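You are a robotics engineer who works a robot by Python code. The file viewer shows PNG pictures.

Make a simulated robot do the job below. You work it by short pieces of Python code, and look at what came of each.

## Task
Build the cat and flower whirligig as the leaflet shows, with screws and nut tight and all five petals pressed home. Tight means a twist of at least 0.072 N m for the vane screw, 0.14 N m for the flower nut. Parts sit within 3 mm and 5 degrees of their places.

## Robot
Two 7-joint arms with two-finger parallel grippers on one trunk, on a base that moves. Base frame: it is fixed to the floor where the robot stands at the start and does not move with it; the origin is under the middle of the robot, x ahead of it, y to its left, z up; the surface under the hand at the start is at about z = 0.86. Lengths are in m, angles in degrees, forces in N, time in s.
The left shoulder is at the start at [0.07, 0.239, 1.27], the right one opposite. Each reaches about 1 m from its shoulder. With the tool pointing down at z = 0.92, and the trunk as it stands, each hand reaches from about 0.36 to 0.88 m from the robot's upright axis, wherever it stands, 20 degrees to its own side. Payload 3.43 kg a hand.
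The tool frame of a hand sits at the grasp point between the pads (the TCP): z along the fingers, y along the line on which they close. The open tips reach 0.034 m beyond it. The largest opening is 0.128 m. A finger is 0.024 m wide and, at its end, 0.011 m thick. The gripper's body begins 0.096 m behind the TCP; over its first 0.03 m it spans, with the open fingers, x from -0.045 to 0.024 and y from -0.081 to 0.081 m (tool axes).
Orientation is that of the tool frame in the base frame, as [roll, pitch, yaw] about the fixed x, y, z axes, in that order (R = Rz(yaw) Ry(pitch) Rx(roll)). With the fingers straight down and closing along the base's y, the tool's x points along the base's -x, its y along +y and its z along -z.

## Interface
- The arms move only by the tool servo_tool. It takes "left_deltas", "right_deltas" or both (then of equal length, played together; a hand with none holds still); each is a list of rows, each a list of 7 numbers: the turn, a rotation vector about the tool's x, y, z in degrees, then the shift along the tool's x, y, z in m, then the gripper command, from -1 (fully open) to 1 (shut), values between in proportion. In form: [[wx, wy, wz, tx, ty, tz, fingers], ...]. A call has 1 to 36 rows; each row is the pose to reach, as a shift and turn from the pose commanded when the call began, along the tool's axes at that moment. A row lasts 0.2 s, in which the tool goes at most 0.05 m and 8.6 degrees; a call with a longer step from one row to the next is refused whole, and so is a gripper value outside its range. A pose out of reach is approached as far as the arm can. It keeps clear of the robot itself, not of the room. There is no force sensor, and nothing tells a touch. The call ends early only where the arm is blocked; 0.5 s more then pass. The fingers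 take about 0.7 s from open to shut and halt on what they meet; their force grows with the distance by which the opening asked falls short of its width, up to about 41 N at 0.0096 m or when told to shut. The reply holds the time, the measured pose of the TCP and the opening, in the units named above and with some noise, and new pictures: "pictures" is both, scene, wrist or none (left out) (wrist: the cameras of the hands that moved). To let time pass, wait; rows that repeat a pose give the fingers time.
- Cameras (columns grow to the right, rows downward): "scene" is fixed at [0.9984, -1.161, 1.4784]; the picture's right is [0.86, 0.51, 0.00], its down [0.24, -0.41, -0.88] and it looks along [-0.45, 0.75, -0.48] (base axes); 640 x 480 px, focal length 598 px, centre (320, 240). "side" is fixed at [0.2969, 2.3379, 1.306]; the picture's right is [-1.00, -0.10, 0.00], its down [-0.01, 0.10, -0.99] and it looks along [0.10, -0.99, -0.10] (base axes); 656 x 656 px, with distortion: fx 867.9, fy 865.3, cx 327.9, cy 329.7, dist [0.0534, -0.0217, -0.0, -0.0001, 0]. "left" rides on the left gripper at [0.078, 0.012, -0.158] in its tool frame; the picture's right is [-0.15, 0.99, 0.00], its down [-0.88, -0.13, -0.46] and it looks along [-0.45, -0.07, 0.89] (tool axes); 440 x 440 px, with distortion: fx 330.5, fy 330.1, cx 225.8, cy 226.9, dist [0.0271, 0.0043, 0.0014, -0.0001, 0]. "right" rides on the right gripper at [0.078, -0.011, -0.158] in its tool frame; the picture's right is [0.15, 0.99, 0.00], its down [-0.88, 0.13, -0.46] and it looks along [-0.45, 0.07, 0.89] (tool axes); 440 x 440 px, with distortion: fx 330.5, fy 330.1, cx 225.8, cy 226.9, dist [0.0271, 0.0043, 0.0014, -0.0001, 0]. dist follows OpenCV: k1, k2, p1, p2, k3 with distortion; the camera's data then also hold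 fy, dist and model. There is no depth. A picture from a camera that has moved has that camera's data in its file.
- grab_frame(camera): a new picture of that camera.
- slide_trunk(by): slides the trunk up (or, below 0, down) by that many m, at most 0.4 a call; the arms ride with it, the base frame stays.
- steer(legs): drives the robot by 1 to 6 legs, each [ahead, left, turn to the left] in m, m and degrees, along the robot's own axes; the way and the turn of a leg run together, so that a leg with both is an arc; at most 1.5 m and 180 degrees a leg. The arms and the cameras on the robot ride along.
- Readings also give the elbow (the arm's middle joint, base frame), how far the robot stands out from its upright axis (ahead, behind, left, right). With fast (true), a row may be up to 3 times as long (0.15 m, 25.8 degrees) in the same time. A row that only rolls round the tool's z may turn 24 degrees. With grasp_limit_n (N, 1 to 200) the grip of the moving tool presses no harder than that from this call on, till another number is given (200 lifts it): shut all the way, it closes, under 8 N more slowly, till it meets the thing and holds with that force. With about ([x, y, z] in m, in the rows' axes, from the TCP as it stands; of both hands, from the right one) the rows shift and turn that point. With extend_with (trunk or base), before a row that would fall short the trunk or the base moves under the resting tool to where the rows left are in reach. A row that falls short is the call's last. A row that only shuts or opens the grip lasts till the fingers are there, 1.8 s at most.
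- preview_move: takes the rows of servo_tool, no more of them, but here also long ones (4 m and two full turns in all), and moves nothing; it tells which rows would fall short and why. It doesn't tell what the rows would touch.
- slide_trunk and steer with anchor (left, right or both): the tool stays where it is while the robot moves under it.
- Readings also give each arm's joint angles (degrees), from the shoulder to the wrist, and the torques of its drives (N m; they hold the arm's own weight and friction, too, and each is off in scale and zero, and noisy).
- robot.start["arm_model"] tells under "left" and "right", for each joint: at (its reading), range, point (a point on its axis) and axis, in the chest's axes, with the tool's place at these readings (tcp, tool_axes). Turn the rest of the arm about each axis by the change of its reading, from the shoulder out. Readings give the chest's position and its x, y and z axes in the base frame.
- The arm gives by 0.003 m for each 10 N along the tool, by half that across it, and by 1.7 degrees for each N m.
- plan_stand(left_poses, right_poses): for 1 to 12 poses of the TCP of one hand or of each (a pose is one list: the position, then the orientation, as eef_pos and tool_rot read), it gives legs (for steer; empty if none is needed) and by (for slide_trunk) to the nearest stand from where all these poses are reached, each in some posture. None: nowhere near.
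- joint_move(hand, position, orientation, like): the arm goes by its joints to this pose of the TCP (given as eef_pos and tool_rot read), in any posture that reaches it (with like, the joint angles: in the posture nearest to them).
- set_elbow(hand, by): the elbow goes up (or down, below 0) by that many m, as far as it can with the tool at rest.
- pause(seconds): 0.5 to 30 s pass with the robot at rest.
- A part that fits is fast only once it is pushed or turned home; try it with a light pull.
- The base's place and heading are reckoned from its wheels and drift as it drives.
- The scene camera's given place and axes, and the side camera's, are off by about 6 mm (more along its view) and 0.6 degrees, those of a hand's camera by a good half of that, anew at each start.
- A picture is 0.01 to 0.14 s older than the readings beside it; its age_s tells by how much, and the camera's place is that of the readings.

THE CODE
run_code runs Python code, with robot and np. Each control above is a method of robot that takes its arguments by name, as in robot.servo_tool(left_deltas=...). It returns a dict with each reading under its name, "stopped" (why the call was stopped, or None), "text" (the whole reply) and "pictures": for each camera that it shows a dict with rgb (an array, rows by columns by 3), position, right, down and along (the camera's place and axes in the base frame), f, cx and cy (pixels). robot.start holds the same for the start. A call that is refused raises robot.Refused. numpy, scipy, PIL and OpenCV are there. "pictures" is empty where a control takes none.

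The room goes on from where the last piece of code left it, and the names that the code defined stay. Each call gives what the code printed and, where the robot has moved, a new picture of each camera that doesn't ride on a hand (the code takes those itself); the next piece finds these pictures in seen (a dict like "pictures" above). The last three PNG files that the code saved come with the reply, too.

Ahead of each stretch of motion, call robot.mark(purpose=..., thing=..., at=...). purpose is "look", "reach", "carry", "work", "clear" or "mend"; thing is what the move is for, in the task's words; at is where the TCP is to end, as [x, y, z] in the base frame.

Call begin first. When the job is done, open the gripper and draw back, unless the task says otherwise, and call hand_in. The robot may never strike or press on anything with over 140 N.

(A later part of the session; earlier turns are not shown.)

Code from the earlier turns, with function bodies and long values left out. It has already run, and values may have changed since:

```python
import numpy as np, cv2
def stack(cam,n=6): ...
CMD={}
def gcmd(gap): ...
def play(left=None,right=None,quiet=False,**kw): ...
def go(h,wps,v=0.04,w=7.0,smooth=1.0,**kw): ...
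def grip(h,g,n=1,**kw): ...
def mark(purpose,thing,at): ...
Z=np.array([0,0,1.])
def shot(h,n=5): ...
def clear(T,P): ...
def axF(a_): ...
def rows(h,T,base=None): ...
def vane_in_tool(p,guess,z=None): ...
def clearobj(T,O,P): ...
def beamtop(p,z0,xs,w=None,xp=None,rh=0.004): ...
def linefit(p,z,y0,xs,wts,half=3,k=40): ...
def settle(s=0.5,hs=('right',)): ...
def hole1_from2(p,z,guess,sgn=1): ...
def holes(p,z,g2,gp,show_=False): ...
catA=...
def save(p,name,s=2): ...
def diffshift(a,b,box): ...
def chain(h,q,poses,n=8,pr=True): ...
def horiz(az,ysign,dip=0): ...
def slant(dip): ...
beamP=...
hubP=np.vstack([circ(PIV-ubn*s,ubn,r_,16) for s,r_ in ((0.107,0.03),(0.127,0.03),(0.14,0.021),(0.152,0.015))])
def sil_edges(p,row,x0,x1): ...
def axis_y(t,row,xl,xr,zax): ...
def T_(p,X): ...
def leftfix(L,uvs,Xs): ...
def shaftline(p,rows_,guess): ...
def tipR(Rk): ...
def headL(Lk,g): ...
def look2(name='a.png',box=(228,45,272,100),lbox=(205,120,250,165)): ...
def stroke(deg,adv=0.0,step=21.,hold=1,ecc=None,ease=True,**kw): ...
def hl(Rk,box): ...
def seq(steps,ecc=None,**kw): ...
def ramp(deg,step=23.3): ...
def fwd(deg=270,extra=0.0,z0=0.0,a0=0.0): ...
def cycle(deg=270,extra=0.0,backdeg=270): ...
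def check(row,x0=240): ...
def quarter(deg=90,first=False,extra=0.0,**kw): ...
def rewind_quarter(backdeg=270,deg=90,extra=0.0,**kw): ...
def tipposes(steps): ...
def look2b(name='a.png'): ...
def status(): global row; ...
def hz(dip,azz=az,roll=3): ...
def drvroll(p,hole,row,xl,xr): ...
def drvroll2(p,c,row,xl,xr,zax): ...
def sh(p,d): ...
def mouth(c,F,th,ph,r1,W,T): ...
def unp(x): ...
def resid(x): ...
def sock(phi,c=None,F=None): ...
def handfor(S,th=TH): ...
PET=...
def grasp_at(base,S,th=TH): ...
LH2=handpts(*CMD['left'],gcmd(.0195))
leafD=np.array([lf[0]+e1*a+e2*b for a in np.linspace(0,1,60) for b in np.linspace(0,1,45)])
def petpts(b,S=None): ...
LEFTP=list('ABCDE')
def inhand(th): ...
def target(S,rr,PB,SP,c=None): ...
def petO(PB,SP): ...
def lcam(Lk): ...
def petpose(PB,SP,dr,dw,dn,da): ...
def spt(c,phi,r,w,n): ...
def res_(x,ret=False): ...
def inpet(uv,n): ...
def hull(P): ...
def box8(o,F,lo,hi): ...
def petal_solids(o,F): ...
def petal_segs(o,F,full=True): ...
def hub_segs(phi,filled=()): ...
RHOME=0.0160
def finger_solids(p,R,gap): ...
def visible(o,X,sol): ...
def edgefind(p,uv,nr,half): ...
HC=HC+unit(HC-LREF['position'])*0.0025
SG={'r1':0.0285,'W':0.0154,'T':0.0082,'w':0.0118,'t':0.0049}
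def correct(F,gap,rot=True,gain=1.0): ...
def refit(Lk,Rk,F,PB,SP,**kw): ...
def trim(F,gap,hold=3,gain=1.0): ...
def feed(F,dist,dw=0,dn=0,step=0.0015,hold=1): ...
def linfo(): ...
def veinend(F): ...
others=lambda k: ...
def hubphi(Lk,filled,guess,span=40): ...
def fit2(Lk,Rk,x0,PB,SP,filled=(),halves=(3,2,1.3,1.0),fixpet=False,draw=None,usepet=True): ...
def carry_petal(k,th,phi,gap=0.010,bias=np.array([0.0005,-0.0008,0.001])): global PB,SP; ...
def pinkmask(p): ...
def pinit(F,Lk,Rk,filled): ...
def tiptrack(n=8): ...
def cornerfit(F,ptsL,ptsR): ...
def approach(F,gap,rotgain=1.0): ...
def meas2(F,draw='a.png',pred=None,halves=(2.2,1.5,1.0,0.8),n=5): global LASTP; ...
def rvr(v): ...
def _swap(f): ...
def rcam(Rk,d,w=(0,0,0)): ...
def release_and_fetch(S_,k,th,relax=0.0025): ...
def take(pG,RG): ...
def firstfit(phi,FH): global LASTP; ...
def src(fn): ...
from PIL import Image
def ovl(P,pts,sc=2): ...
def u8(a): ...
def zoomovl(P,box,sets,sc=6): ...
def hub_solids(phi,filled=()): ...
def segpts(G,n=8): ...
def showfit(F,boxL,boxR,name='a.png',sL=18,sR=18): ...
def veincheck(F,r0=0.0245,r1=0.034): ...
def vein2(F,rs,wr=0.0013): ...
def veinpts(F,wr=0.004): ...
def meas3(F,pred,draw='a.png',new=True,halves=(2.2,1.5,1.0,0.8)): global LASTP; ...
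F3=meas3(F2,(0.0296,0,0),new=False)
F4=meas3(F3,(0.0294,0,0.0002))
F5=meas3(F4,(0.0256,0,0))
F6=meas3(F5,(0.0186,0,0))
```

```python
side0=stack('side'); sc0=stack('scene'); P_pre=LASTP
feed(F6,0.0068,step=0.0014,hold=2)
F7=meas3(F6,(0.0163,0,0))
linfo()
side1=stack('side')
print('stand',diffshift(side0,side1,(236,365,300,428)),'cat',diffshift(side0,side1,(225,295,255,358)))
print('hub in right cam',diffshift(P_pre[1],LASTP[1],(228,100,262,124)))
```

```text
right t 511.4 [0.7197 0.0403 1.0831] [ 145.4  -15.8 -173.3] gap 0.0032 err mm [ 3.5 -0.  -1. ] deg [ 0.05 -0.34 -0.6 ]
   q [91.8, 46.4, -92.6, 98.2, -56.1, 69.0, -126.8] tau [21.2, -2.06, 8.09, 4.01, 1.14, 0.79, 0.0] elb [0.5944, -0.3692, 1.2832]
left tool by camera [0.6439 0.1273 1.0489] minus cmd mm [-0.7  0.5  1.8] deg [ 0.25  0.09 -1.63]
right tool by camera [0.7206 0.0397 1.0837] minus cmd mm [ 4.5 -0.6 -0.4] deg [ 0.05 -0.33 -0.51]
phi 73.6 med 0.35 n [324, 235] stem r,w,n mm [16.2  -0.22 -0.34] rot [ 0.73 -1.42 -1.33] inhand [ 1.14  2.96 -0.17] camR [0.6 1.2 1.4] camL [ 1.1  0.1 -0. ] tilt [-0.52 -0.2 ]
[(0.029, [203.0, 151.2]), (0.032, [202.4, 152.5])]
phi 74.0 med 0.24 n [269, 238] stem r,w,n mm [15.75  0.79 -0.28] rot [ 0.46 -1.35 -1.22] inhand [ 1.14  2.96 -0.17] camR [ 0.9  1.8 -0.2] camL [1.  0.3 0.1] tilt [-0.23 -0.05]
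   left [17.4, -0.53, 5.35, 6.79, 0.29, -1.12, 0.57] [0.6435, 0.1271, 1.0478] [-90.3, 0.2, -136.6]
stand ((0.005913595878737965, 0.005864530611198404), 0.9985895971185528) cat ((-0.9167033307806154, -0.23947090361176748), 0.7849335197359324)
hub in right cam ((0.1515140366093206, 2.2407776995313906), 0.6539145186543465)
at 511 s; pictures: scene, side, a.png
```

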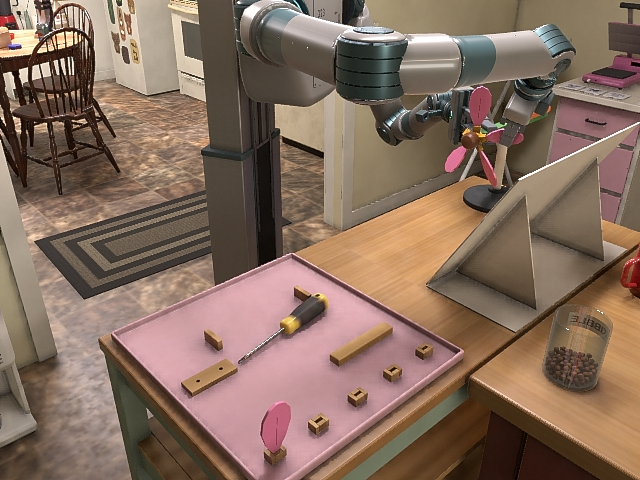

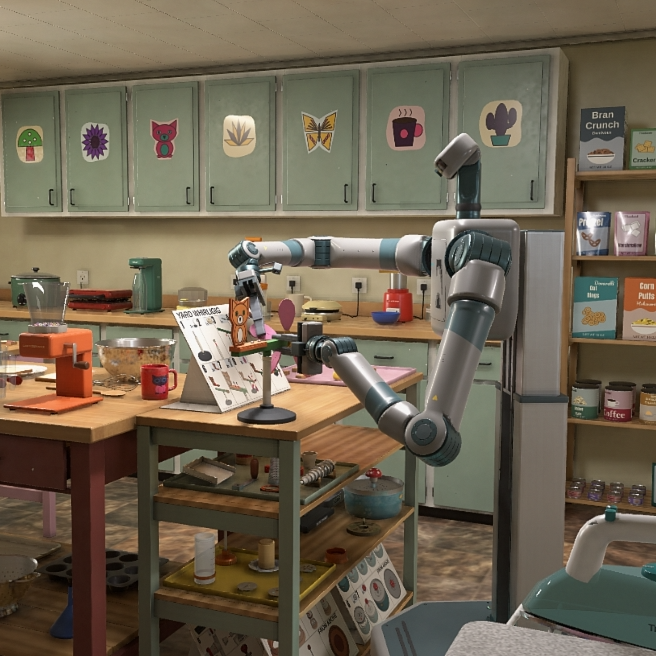

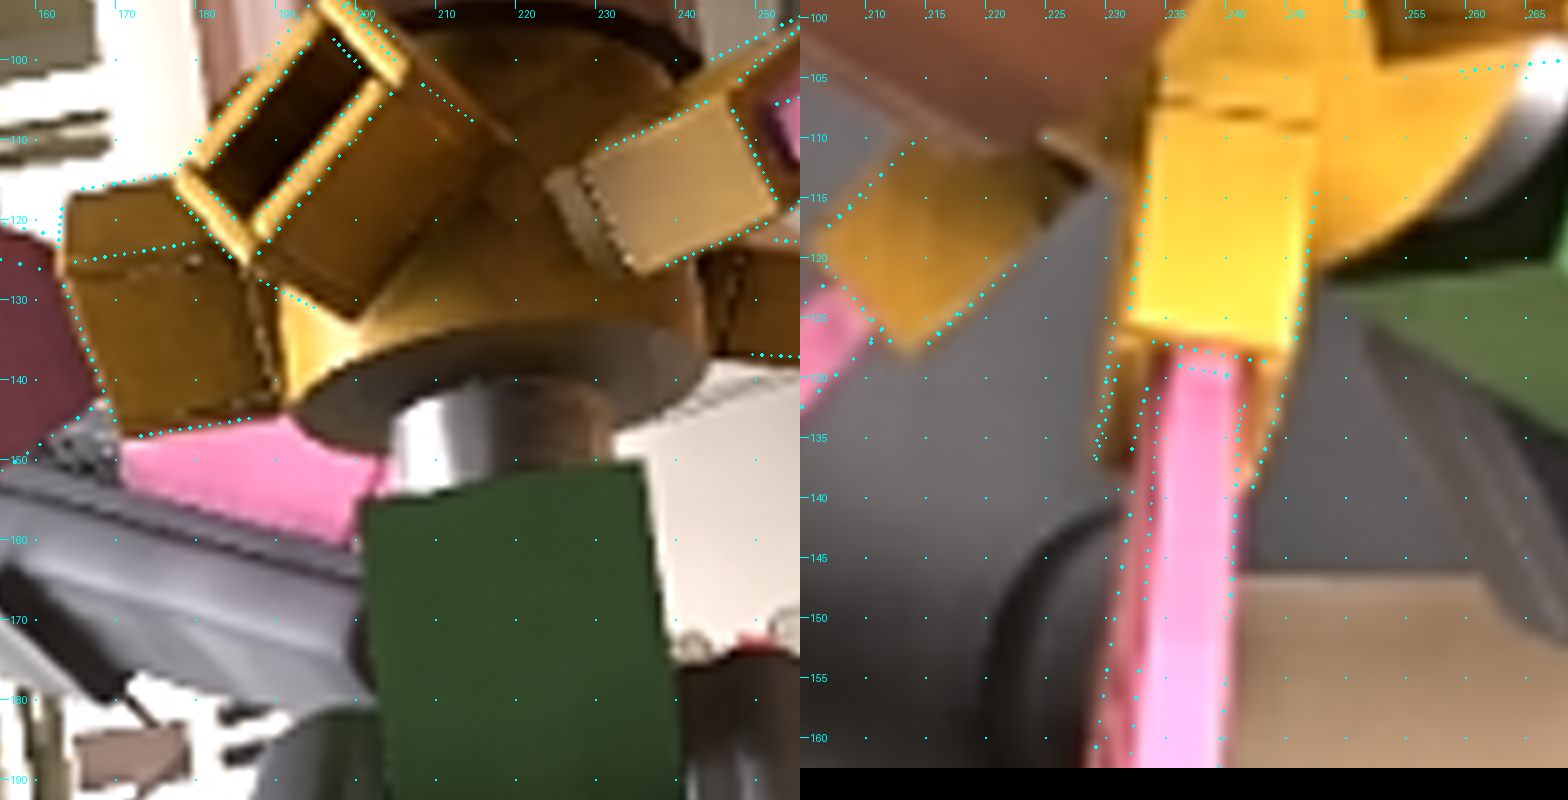

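```python
P_a=LASTP
feed(F6,0.0022,step=0.0011,hold=2)
F8=meas3(F7,(0.016,0,0))
linfo()
side2=stack('side')
print('stand',diffshift(side0,side2,(236,365,300,428)),'cat',diffshift(side0,side2,(225,295,255,358)))
print('hub in right cam',diffshift(P_a[1],LASTP[1],(228,100,262,124)))
Image.fromarray(np.hstack([zoomovl(P[1],(222,105,258,145),[],14) for P in (P_pre,P_a,LASTP)])).save('b.png')
```

```text
right t 512.3 [0.7187 0.0398 1.0829] [ 145.3  -15.6 -173.5] gap 0.0032 err mm [ 4.6 -1.1 -0.6] deg [ 0.17 -0.52 -0.83]
   q [91.8, 46.6, -92.6, 98.7, -56.3, 68.8, -126.4] tau [21.6, -2.52, 8.13, 4.57, 1.62, 0.95, 0.07] elb [0.5937, -0.3674, 1.2832]
left tool by camera [0.6433 0.1269 1.0474] minus cmd mm [-1.4  0.2  0.3] deg [ 0.26  0.28 -1.82]
right tool by camera [0.7192 0.0392 1.0824] minus cmd mm [ 5.1 -1.7 -1.1] deg [-0.03 -0.36 -0.63]
phi 73.3 med 0.29 n [315, 278] stem r,w,n mm [16.69  0.18 -0.26] rot [ 0.35 -0.64 -0.5 ] inhand [ 1.14  2.95 -0.17] camR [3.  1.5 1.7] camL [ 1.3  0.1 -0.1] tilt [-0.51 -0.1 ]
[(0.029, [202.6, 150.8]), (0.032, [202.2, 152.3]), (0.035, [201.6, 153.5])]
phi 73.6 med 0.21 n [268, 309] stem r,w,n mm [16.45  0.57 -0.14] rot [-0.01 -0.26 -0.5 ] inhand [ 1.14  2.95 -0.18] camR [3.1 1.5 0.8] camL [ 1.2  0.3 -0. ] tilt [-0.31 -0.01]
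   left [17.73, -0.38, 6.03, 6.42, 0.19, -1.21, 0.61] [0.6439, 0.1271, 1.0468] [-90.3, 0.1, -136.7]
stand ((-0.010897673151234244, 0.007564140073647252), 0.9933412180398591) cat ((-1.1481456384480673, -0.8775765370281619), 0.917504741003116)
hub in right cam ((0.0177973458600178, 0.0005785826414985706), 1.0460123543938)
at 512 s; pictures: scene, side, a.png, b.png
```

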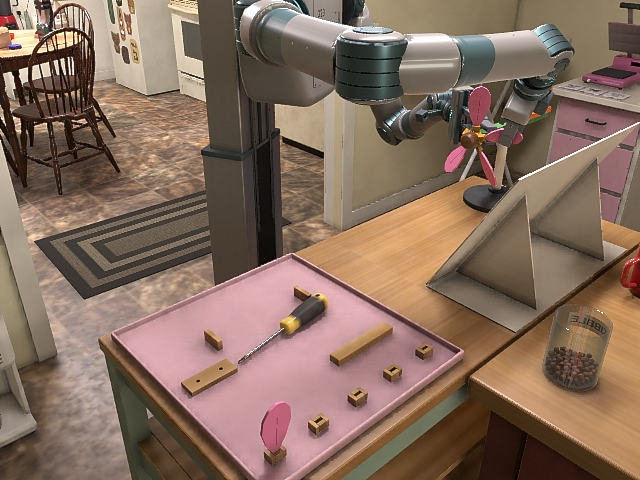

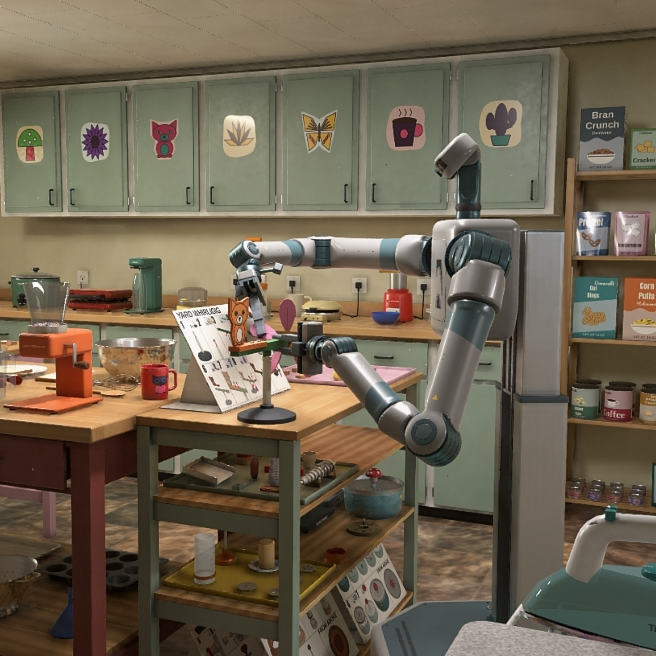

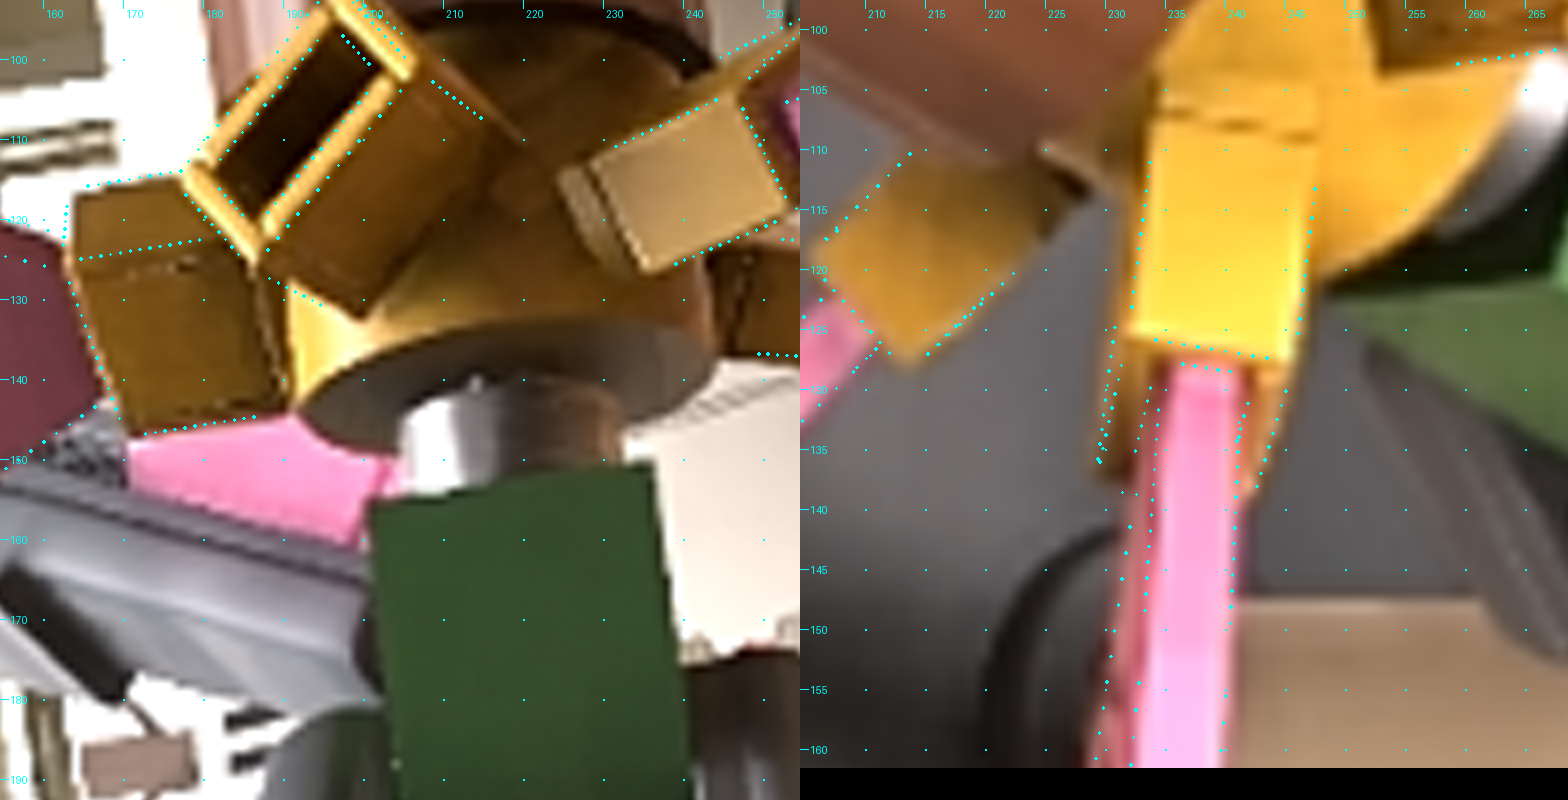

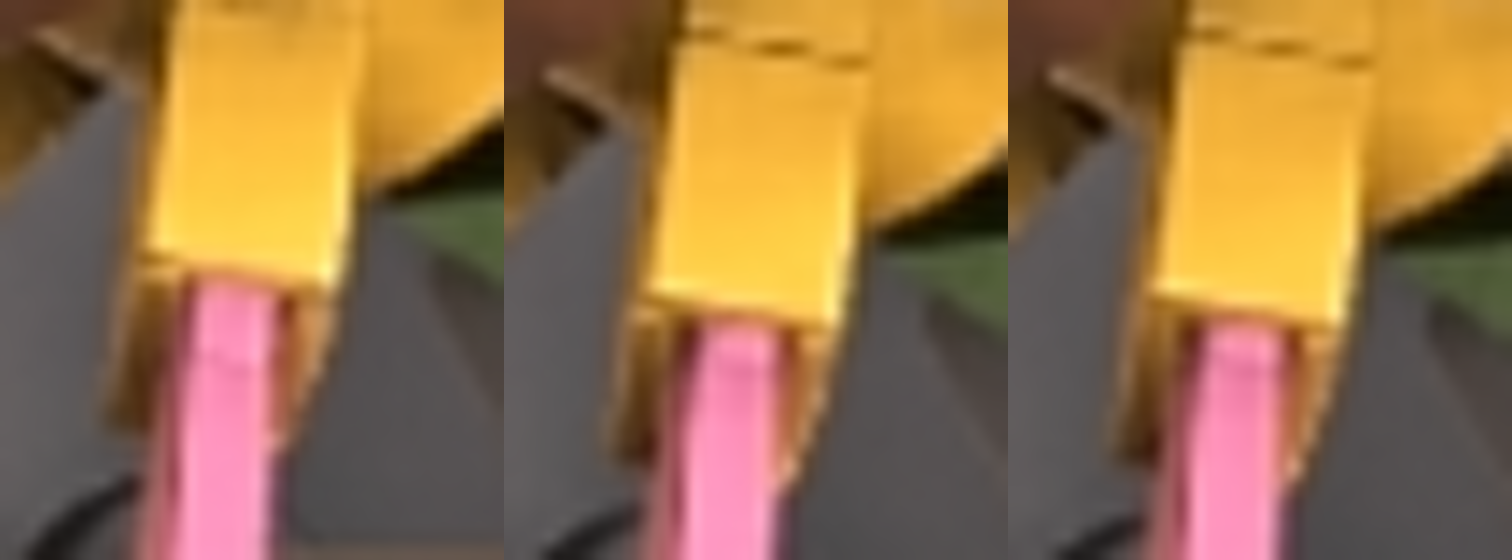

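```python
P_press=LASTP
feed(F6,-0.0108,step=0.0025)
F9=meas3(F8,(0.0163,0,0))
linfo()
print('hub in right cam',diffshift(P_press[1],LASTP[1],(228,100,262,124)))
Image.fromarray(np.hstack([zoomovl(P[1],(222,105,258,145),[],14) for P in (P_pre,P_press,LASTP)])).save('b.png')
```

```text
right t 513.7 [0.7247 0.039  1.0839] [ 145.7  -16.4 -172.8] gap 0.0032 err mm [ 0.6  1.  -2.6] deg [-0.31  0.22 -0.02]
   q [91.5, 45.7, -92.3, 96.6, -55.5, 70.3, -127.8] tau [25.56, 0.79, 11.6, -1.99, -0.24, -0.62, -0.01] elb [0.6009, -0.3622, 1.2783]
left tool by camera [0.6453 0.1264 1.0487] minus cmd mm [ 0.6 -0.3  1.6] deg [ 0.07  0.41 -0.1 ]
right tool by camera [0.7246 0.0391 1.0839] minus cmd mm [ 0.5  1.1 -2.6] deg [-0.16  0.13 -0.  ]
phi 73.2 med 0.28 n [351, 295] stem r,w,n mm [16.86  0.98 -0.07] rot [-0.2  -0.22  1.3 ] inhand [ 1.13  2.95 -0.18] camR [-0.8  2.8 -2. ] camL [ 0.6  0.4 -0.5] tilt [-0.44 -0.24]
[(0.029, [202.2, 151.3]), (0.032, [201.6, 152.6])]
phi 73.0 med 0.23 n [317, 275] stem r,w,n mm [17.34  0.22 -0.13] rot [-0.18 -0.24  0.96] inhand [ 1.13  2.95 -0.18] camR [-1.   2.1 -0.7] camL [ 0.8  0.2 -0.5] tilt [-0.39 -0.15]
   left [15.67, -0.11, 4.87, 7.65, 0.71, -0.79, 0.43] [0.6464, 0.1264, 1.0479] [-90.1, 0.0, -135.1]
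hub in right cam ((-0.01142960818476979, -0.11002519187814919), 1.0276312483129677)
at 514 s; pictures: scene, side, a.png, b.png
```

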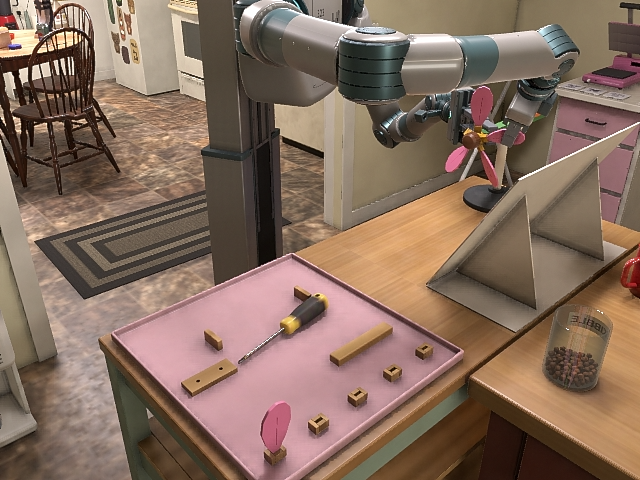

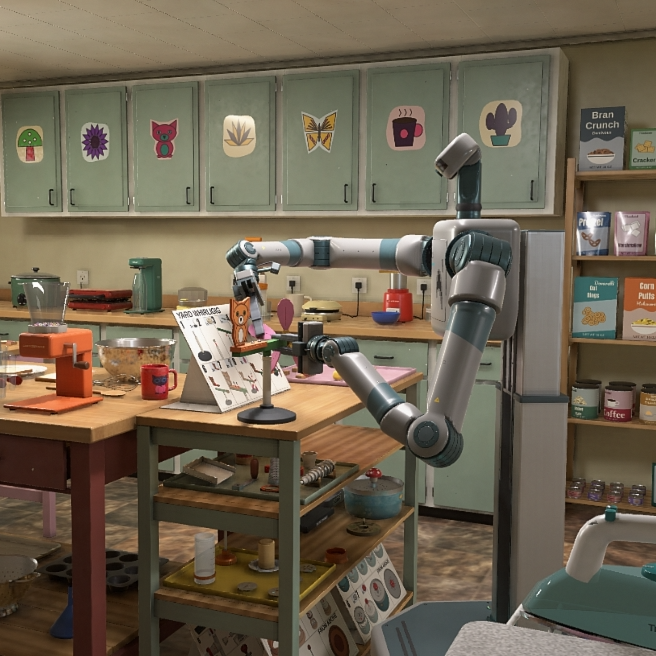

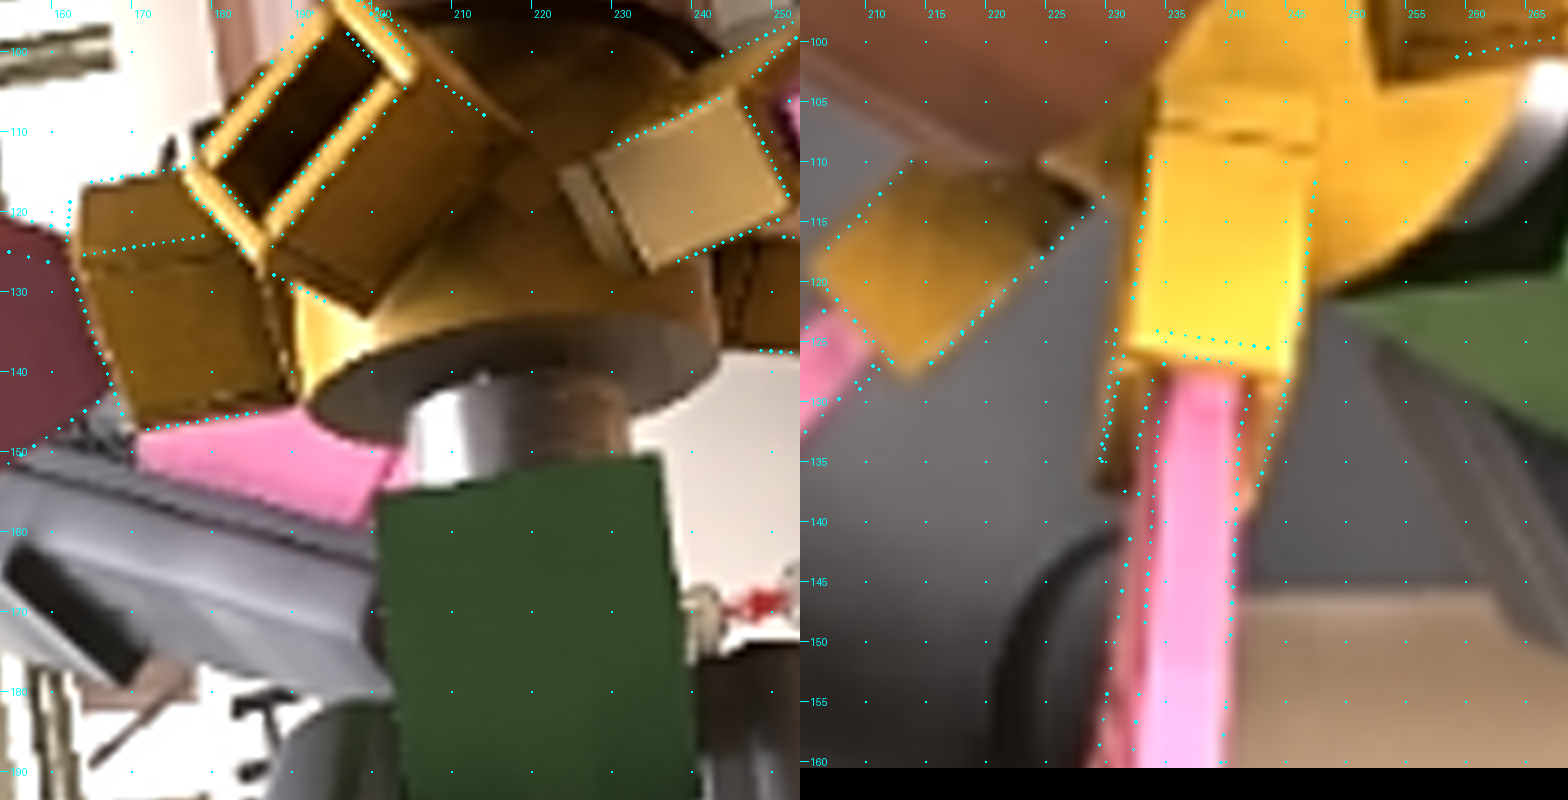

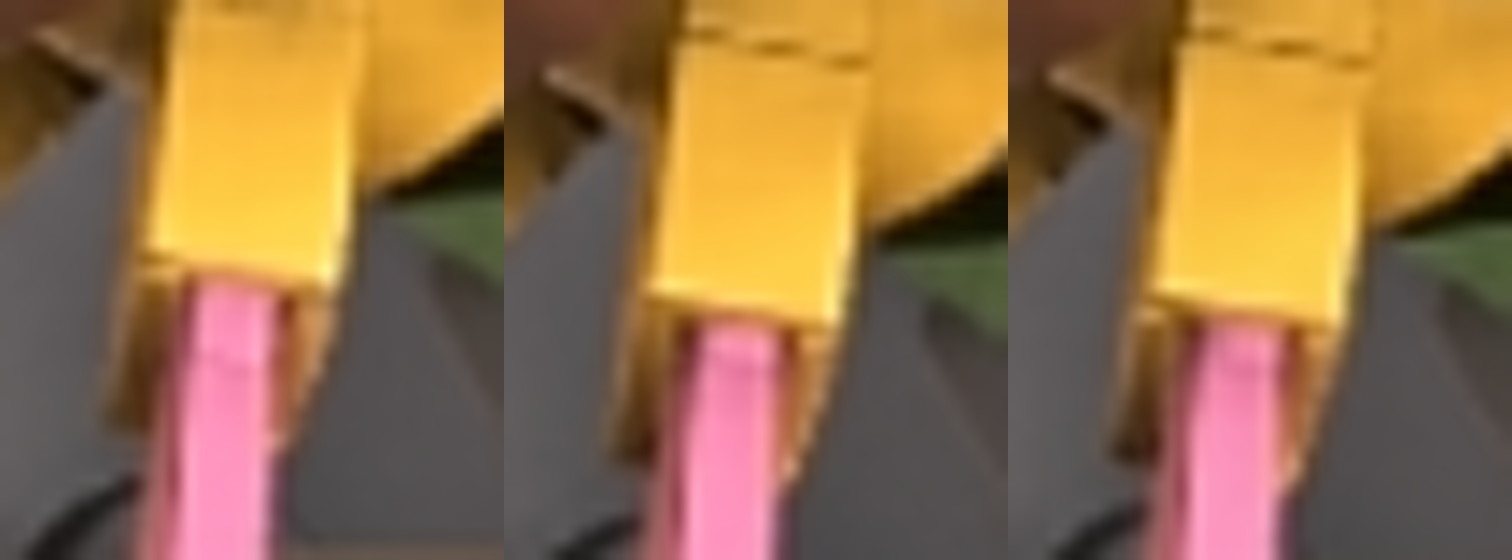

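```python
for th in (15,20,25):
    PB_,SP_=inhand(th); S_=sock(1)
    out=[]
    for r in (SG['r1']+0.03,0.012):
        pT,RT=target(S_,r,PB_,SP_)
        fl=np.vstack([hubP,beamP,LH2]+[petpts(HC+sock(1+72*j)[:,0]*RHOME,sock(1+72*j)) for j in (1,2,3,4)])
        out.append((clear([(pT,RT,1)],leafD),clear([(pT,RT,1)],fl),round(clear([(pT,RT,1)],catA)[0],3)))
    pU,_=target(S_,SG['r1']+0.04,PB_,SP_)
    p0,R0=CMD['right']
    print(th,pT.round(3),RT[:,2].round(2),out)
    print('   ',robot.preview_move(right_deltas=rows('right',[(pU+Z*.03,RT,1),(pU,RT,1),(pT,RT,1)]))['text'])
```

```text
15 [0.643 0.069 1.14 ] [ 0.23  0.09 -0.97] [((np.float64(0.232), 0, 'f2'), (np.float64(0.0722), 0, 'f2'), np.float64(0.188)), ((np.float64(0.2104), 0, 'f2'), (np.float64(0.0258), 0, 'f2'), np.float64(0.164))]
    every row is in reach
20 [0.642 0.069 1.14 ] [ 0.31  0.11 -0.94] [((np.float64(0.2317), 0, 'f2'), (np.float64(0.0719), 0, 'f2'), np.float64(0.194)), ((np.float64(0.21), 0, 'f2'), (np.float64(0.0258), 0, 'f2'), np.float64(0.171))]
    every row is in reach
25 [0.641 0.068 1.139] [ 0.39  0.14 -0.91] [((np.float64(0.2315), 0, 'f2'), (np.float64(0.0716), 0, 'f1'), np.float64(0.201)), ((np.float64(0.2098), 0, 'f2'), (np.float64(0.0253), 0, 'f1'), np.float64(0.178))]
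    every row is in reach
at 514 s; pictures: scene, side
```

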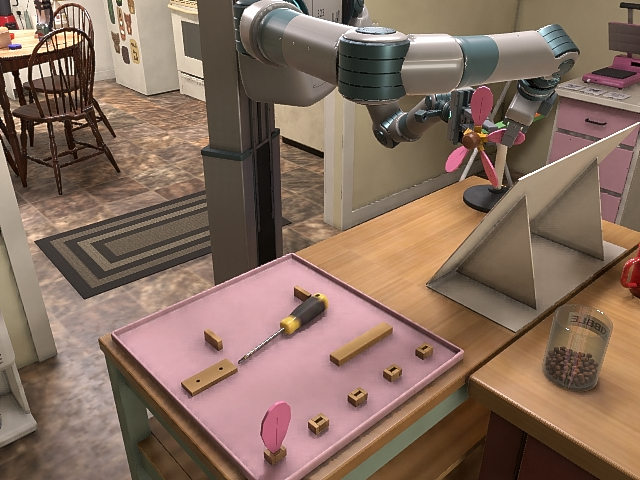

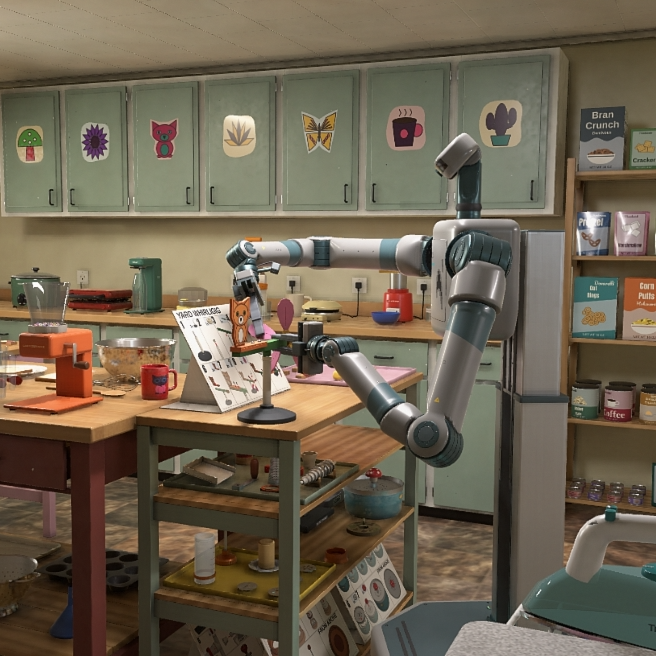

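```python
T,pG,RG,ok=release_and_fetch(sock(73.2),'A',20,relax=0.003)
print(ok)
if ok:
    mark('reach','petal 5',pG)
    play(right=T)
    Rk=shot('right',4)
    line=np.array([pG+RG[:,2]*s for s in np.linspace(-0.04,0.034,30)])
    Image.fromarray(np.hstack([zoomovl(Rk,(160,60,310,280),[],5),zoomovl(Rk,(160,60,310,280),[(petpts(PET['A']),(0,255,255)),(line,(255,255,0))],5)])).save('a.png')
```

```text
28 ((np.float64(0.0712), 1, 'body'), (np.float64(0.0174), 27, 'f1'), [np.float64(0.0), np.float64(0.0), np.float64(0.0), np.float64(0.0165), np.float64(0.0434), np.float64(0.067), np.float64(0.0915), np.float64(0.1197), np.float64(0.151)])
every row is in reach
True
right t 521.5 [ 0.6769 -0.7085  1.0073] [180.   20.   72.8] gap 0.0317 err mm [-0.5  0.4  0.5] deg [-0.   -0.   -0.29]
   q [94.9, 85.0, -103.7, 66.5, -105.9, 85.2, -79.6] tau [11.38, -2.64, 9.22, 0.07, -0.82, 0.14, 0.13] elb [0.3742, -0.545, 1.2765]
right tool by camera [ 0.6761 -0.7077  1.0068] minus cmd mm [-1.2  1.2 -0. ] deg [ 0.03  0.04 -0.07]
at 522 s; pictures: scene, side, a.png
```

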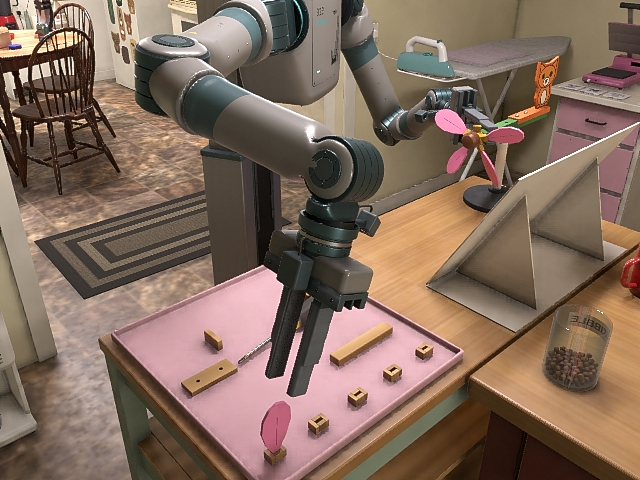

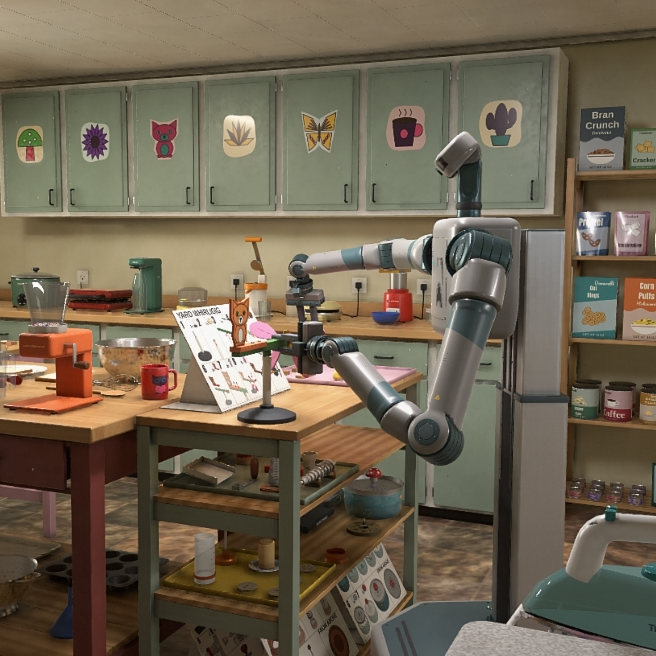

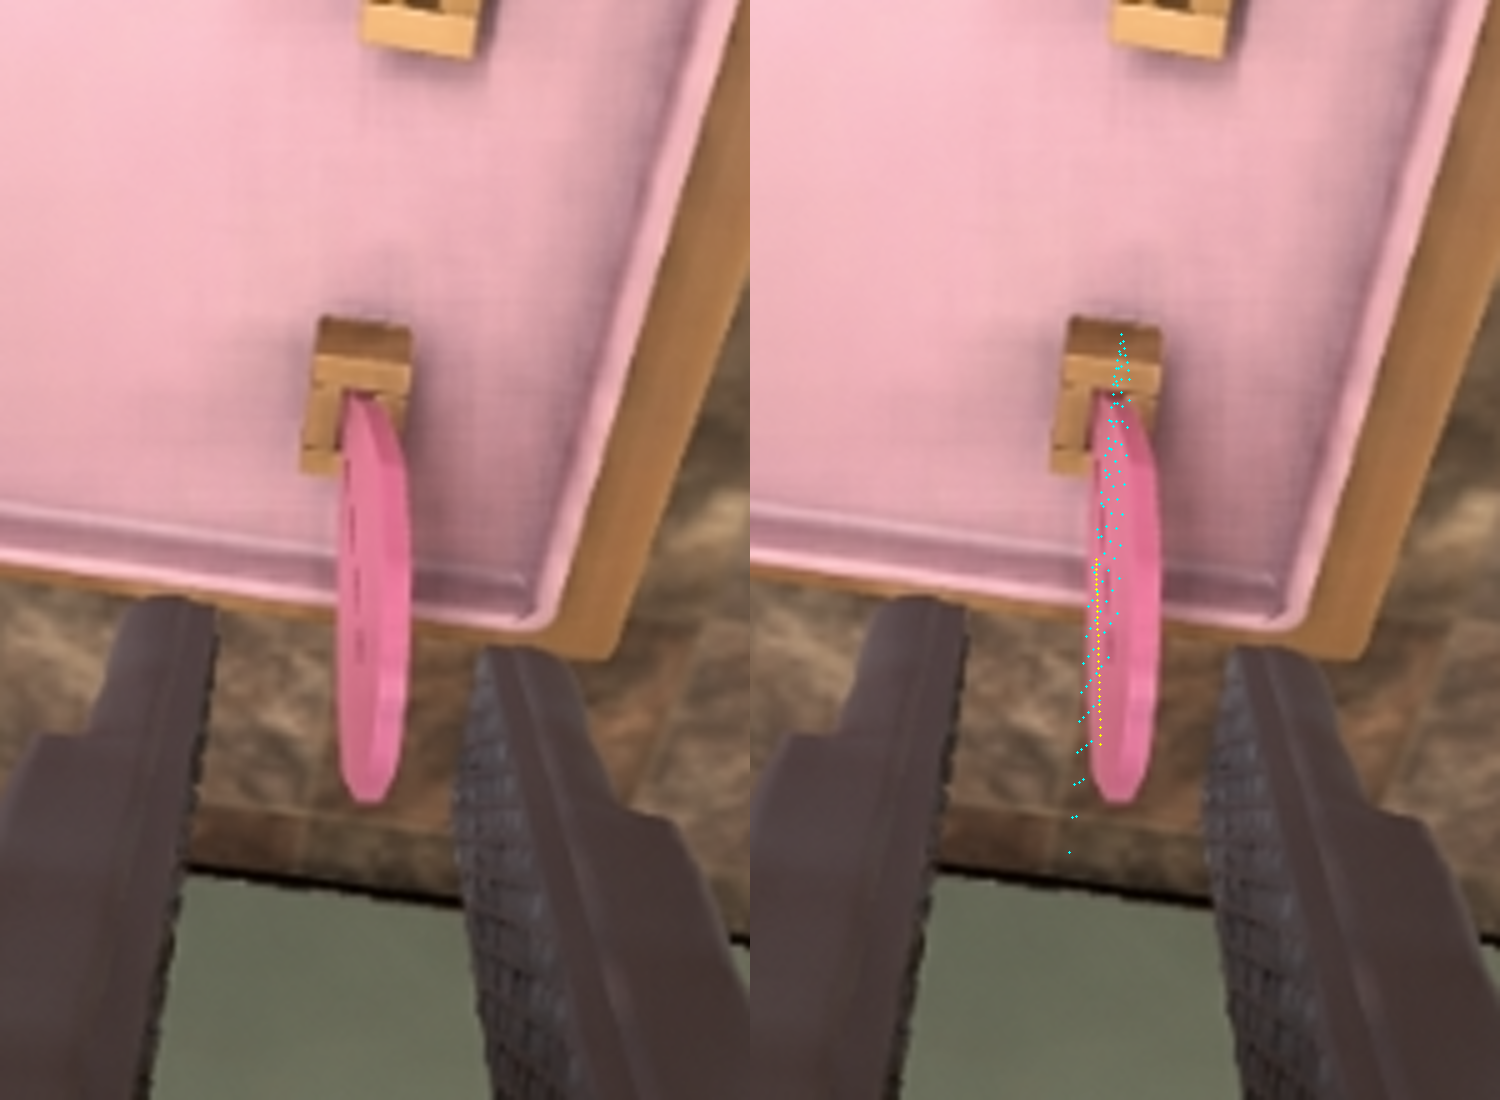

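```python
go('right',[(pG-RG[:,2]*.03,RG,gcmd(.031),.5),(pG,RG,gcmd(.027),.35)])
grip('right',1,grasp_limit_n=40)
Rk=shot('right',4)
FILLED=(1,2,3,4)
Lb=shot('left',4)
x,b=hubphi(Lb,FILLED,0,14)
FH=fit2(Lb,None,x,None,None,filled=FILLED,usepet=False,halves=(2.5,1.5,1.0),draw='a.png')
Image.fromarray(zoomovl(Rk,(150,40,320,280),[(petpts(PET['A']),(0,255,255))],4)).save('b.png')
```

```text
right t 523.2 [ 0.6734 -0.7295  0.9449] [179.8  20.3  72.8] gap 0.0278 err mm [2.6 1.  0.1] deg [-0.34 -0.09 -0.22]
   q [86.8, 82.9, -106.3, 60.3, -101.4, 74.7, -81.0] tau [10.99, 1.27, 7.67, -0.64, -0.52, -0.01, 0.09] elb [0.3871, -0.5412, 1.2619]
right t 524.1 [ 0.673  -0.7298  0.9445] [179.9  20.1  72.9] gap 0.0032 err mm [ 2.2  0.7 -0.3] deg [-0.12 -0.06 -0.15]
   q [86.7, 82.8, -106.3, 60.1, -101.3, 74.7, -81.1] tau [11.05, 0.43, 8.15, -0.93, -0.52, 0.06, 0.05] elb [0.3871, -0.5412, 1.2619]
right tool by camera [ 0.671  -0.7305  0.9448] minus cmd mm [ 0.2 -0.   0.1] deg [-0.29 -0.03 -0.24]
left tool by camera [0.6451 0.1259 1.0473] minus cmd mm [ 0.5 -0.8  0.2] deg [ 0.05  0.34 -0.72]
phi -1.1 med 0.12 n [271]  camR [0. 0. 0.] camL [-0.3  0.8  0.1] tilt [-0.88 -0.28]
at 525 s; pictures: scene, side, a.png, b.png
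```

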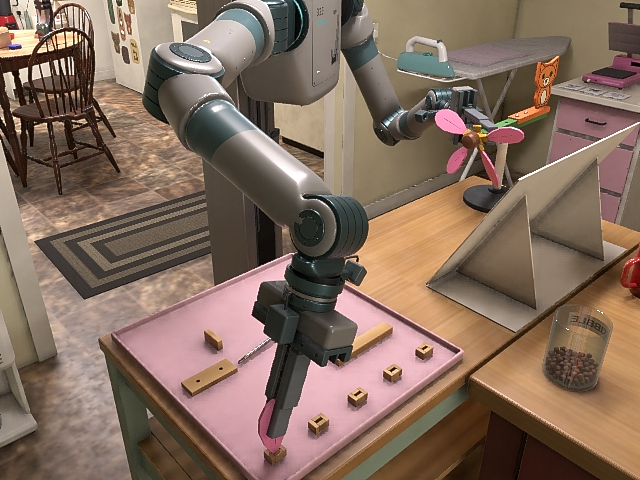

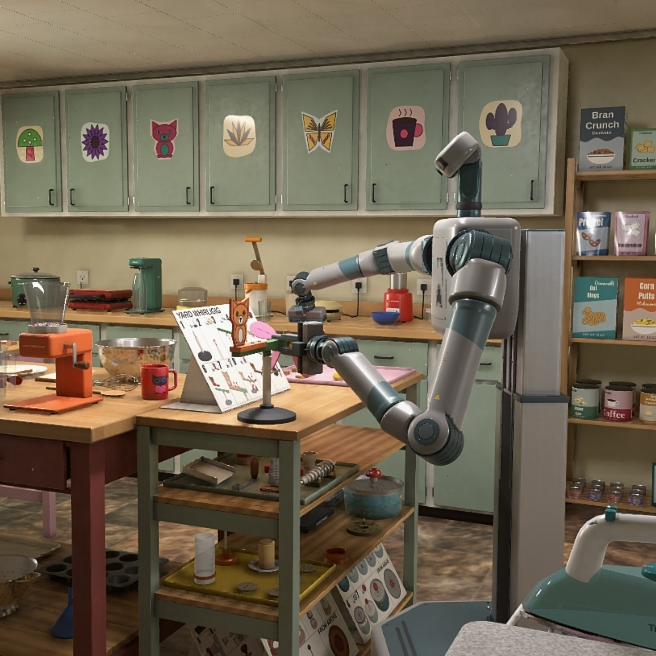

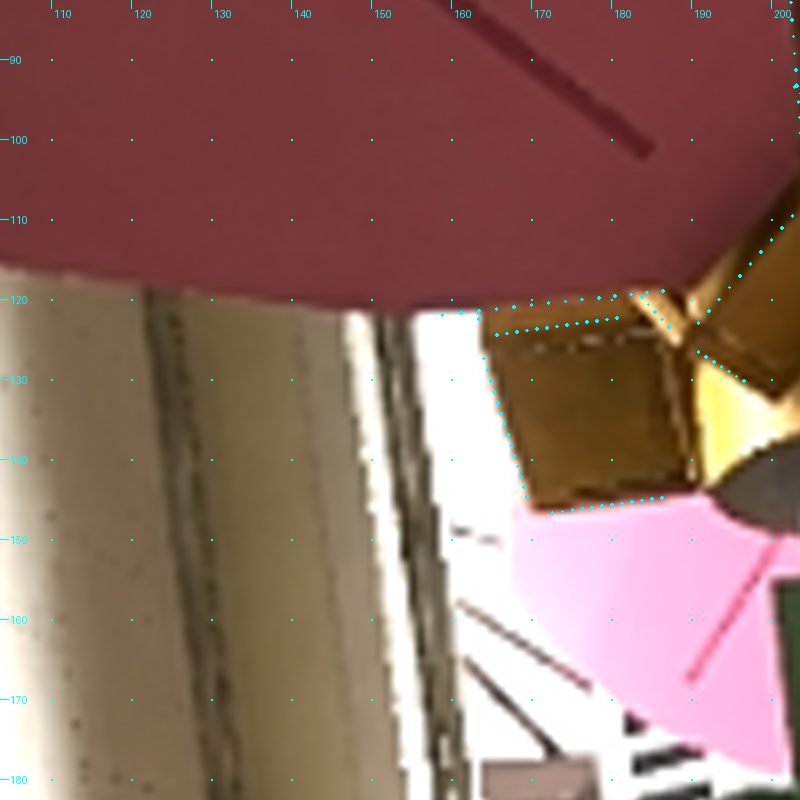

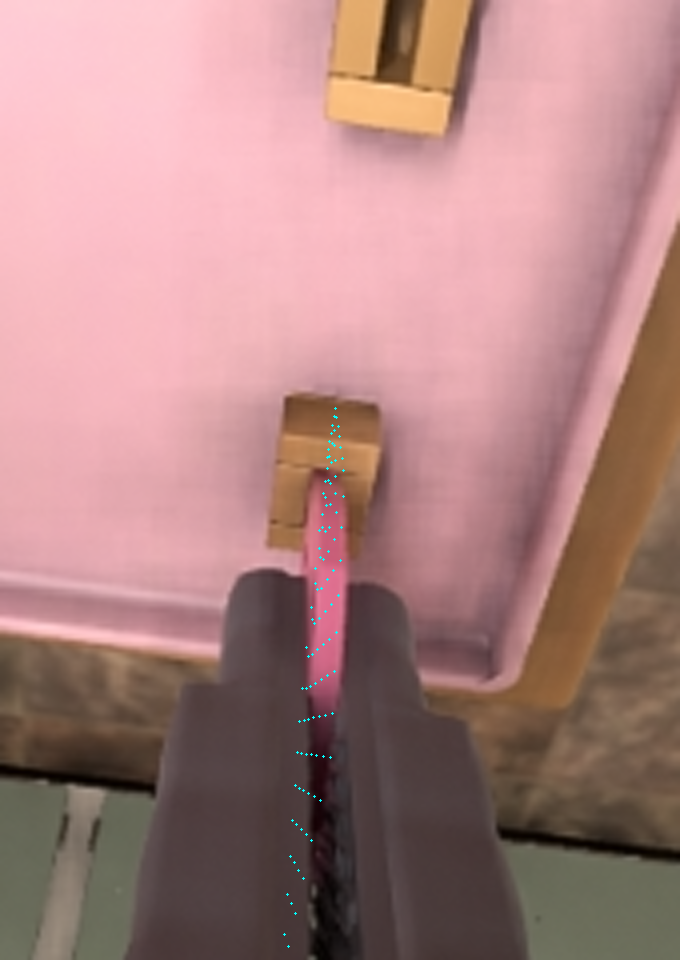

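```python
phi=0.3
T,pT,ok=carry_petal('A',20,phi,gap=0.009,bias=np.array([0.0038,0.0012,-0.0006]))
print(ok,pT,clear(T,catA))
if ok:
    LEFTP.remove('A')
    mark('carry','petal 5',pT)
    play(right=T)
    F1=firstfit(phi,FH)
    showfit(F1,(125,112,175,152),(212,105,252,165),name='b.png',sL=14,sR=18)
```

```text
32 [(np.float64(0.1218), 15, 'f1'), (np.float64(0.05), 30, 'f2'), (np.float64(0.0094), 30), (np.float64(0.1151), 16)]
every row is in reach
True [0.6371 0.0677 1.1644] (np.float64(0.1853), 30, 'body')
right t 531.8 [0.6393 0.0679 1.1629] [-179.8   19.8 -161.9] gap 0.0032 err mm [ 2.2  0.2 -1.5] deg [-0.33 -0.16 -0.21]
   q [104.0, 34.1, -85.9, 130.1, -93.4, 91.1, -91.9] tau [21.76, -0.97, 8.34, -1.05, -0.74, -0.08, 0.08] elb [0.6253, -0.2884, 1.3709]
right tool by camera [0.6393 0.0679 1.1639] minus cmd mm [ 2.2  0.2 -0.5] deg [-0.42 -0.08 -0.25]
left tool by camera [0.644  0.126  1.0485] minus cmd mm [-0.6 -0.7  1.4] deg [-0.03  0.25 -0.79]
phi 2.3 med 0.25 n [329, 300] stem r,w,n mm [36.   -1.2   1.32] rot [-0.45 -1.42  1.95] inhand [-3.68  1.29  3.47] camR [-0.5 -0.2  2.1] camL [0.5 0.8 0. ] tilt [-0.41 -0.93]
init [ 0.8884 -0.004   0.006   2.    ]
phi 2.3 med 0.21 n [392, 311] stem r,w,n mm [36.38  2.61  1.36] rot [-0.32 -1.47 -1.13] inhand [-2.89  4.83  0.5 ] camR [0.1 1.4 1.6] camL [-0.1  0.7  0. ] tilt [-0.87 -0.16]
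at 532 s; pictures: scene, side, a.png, b.png
```

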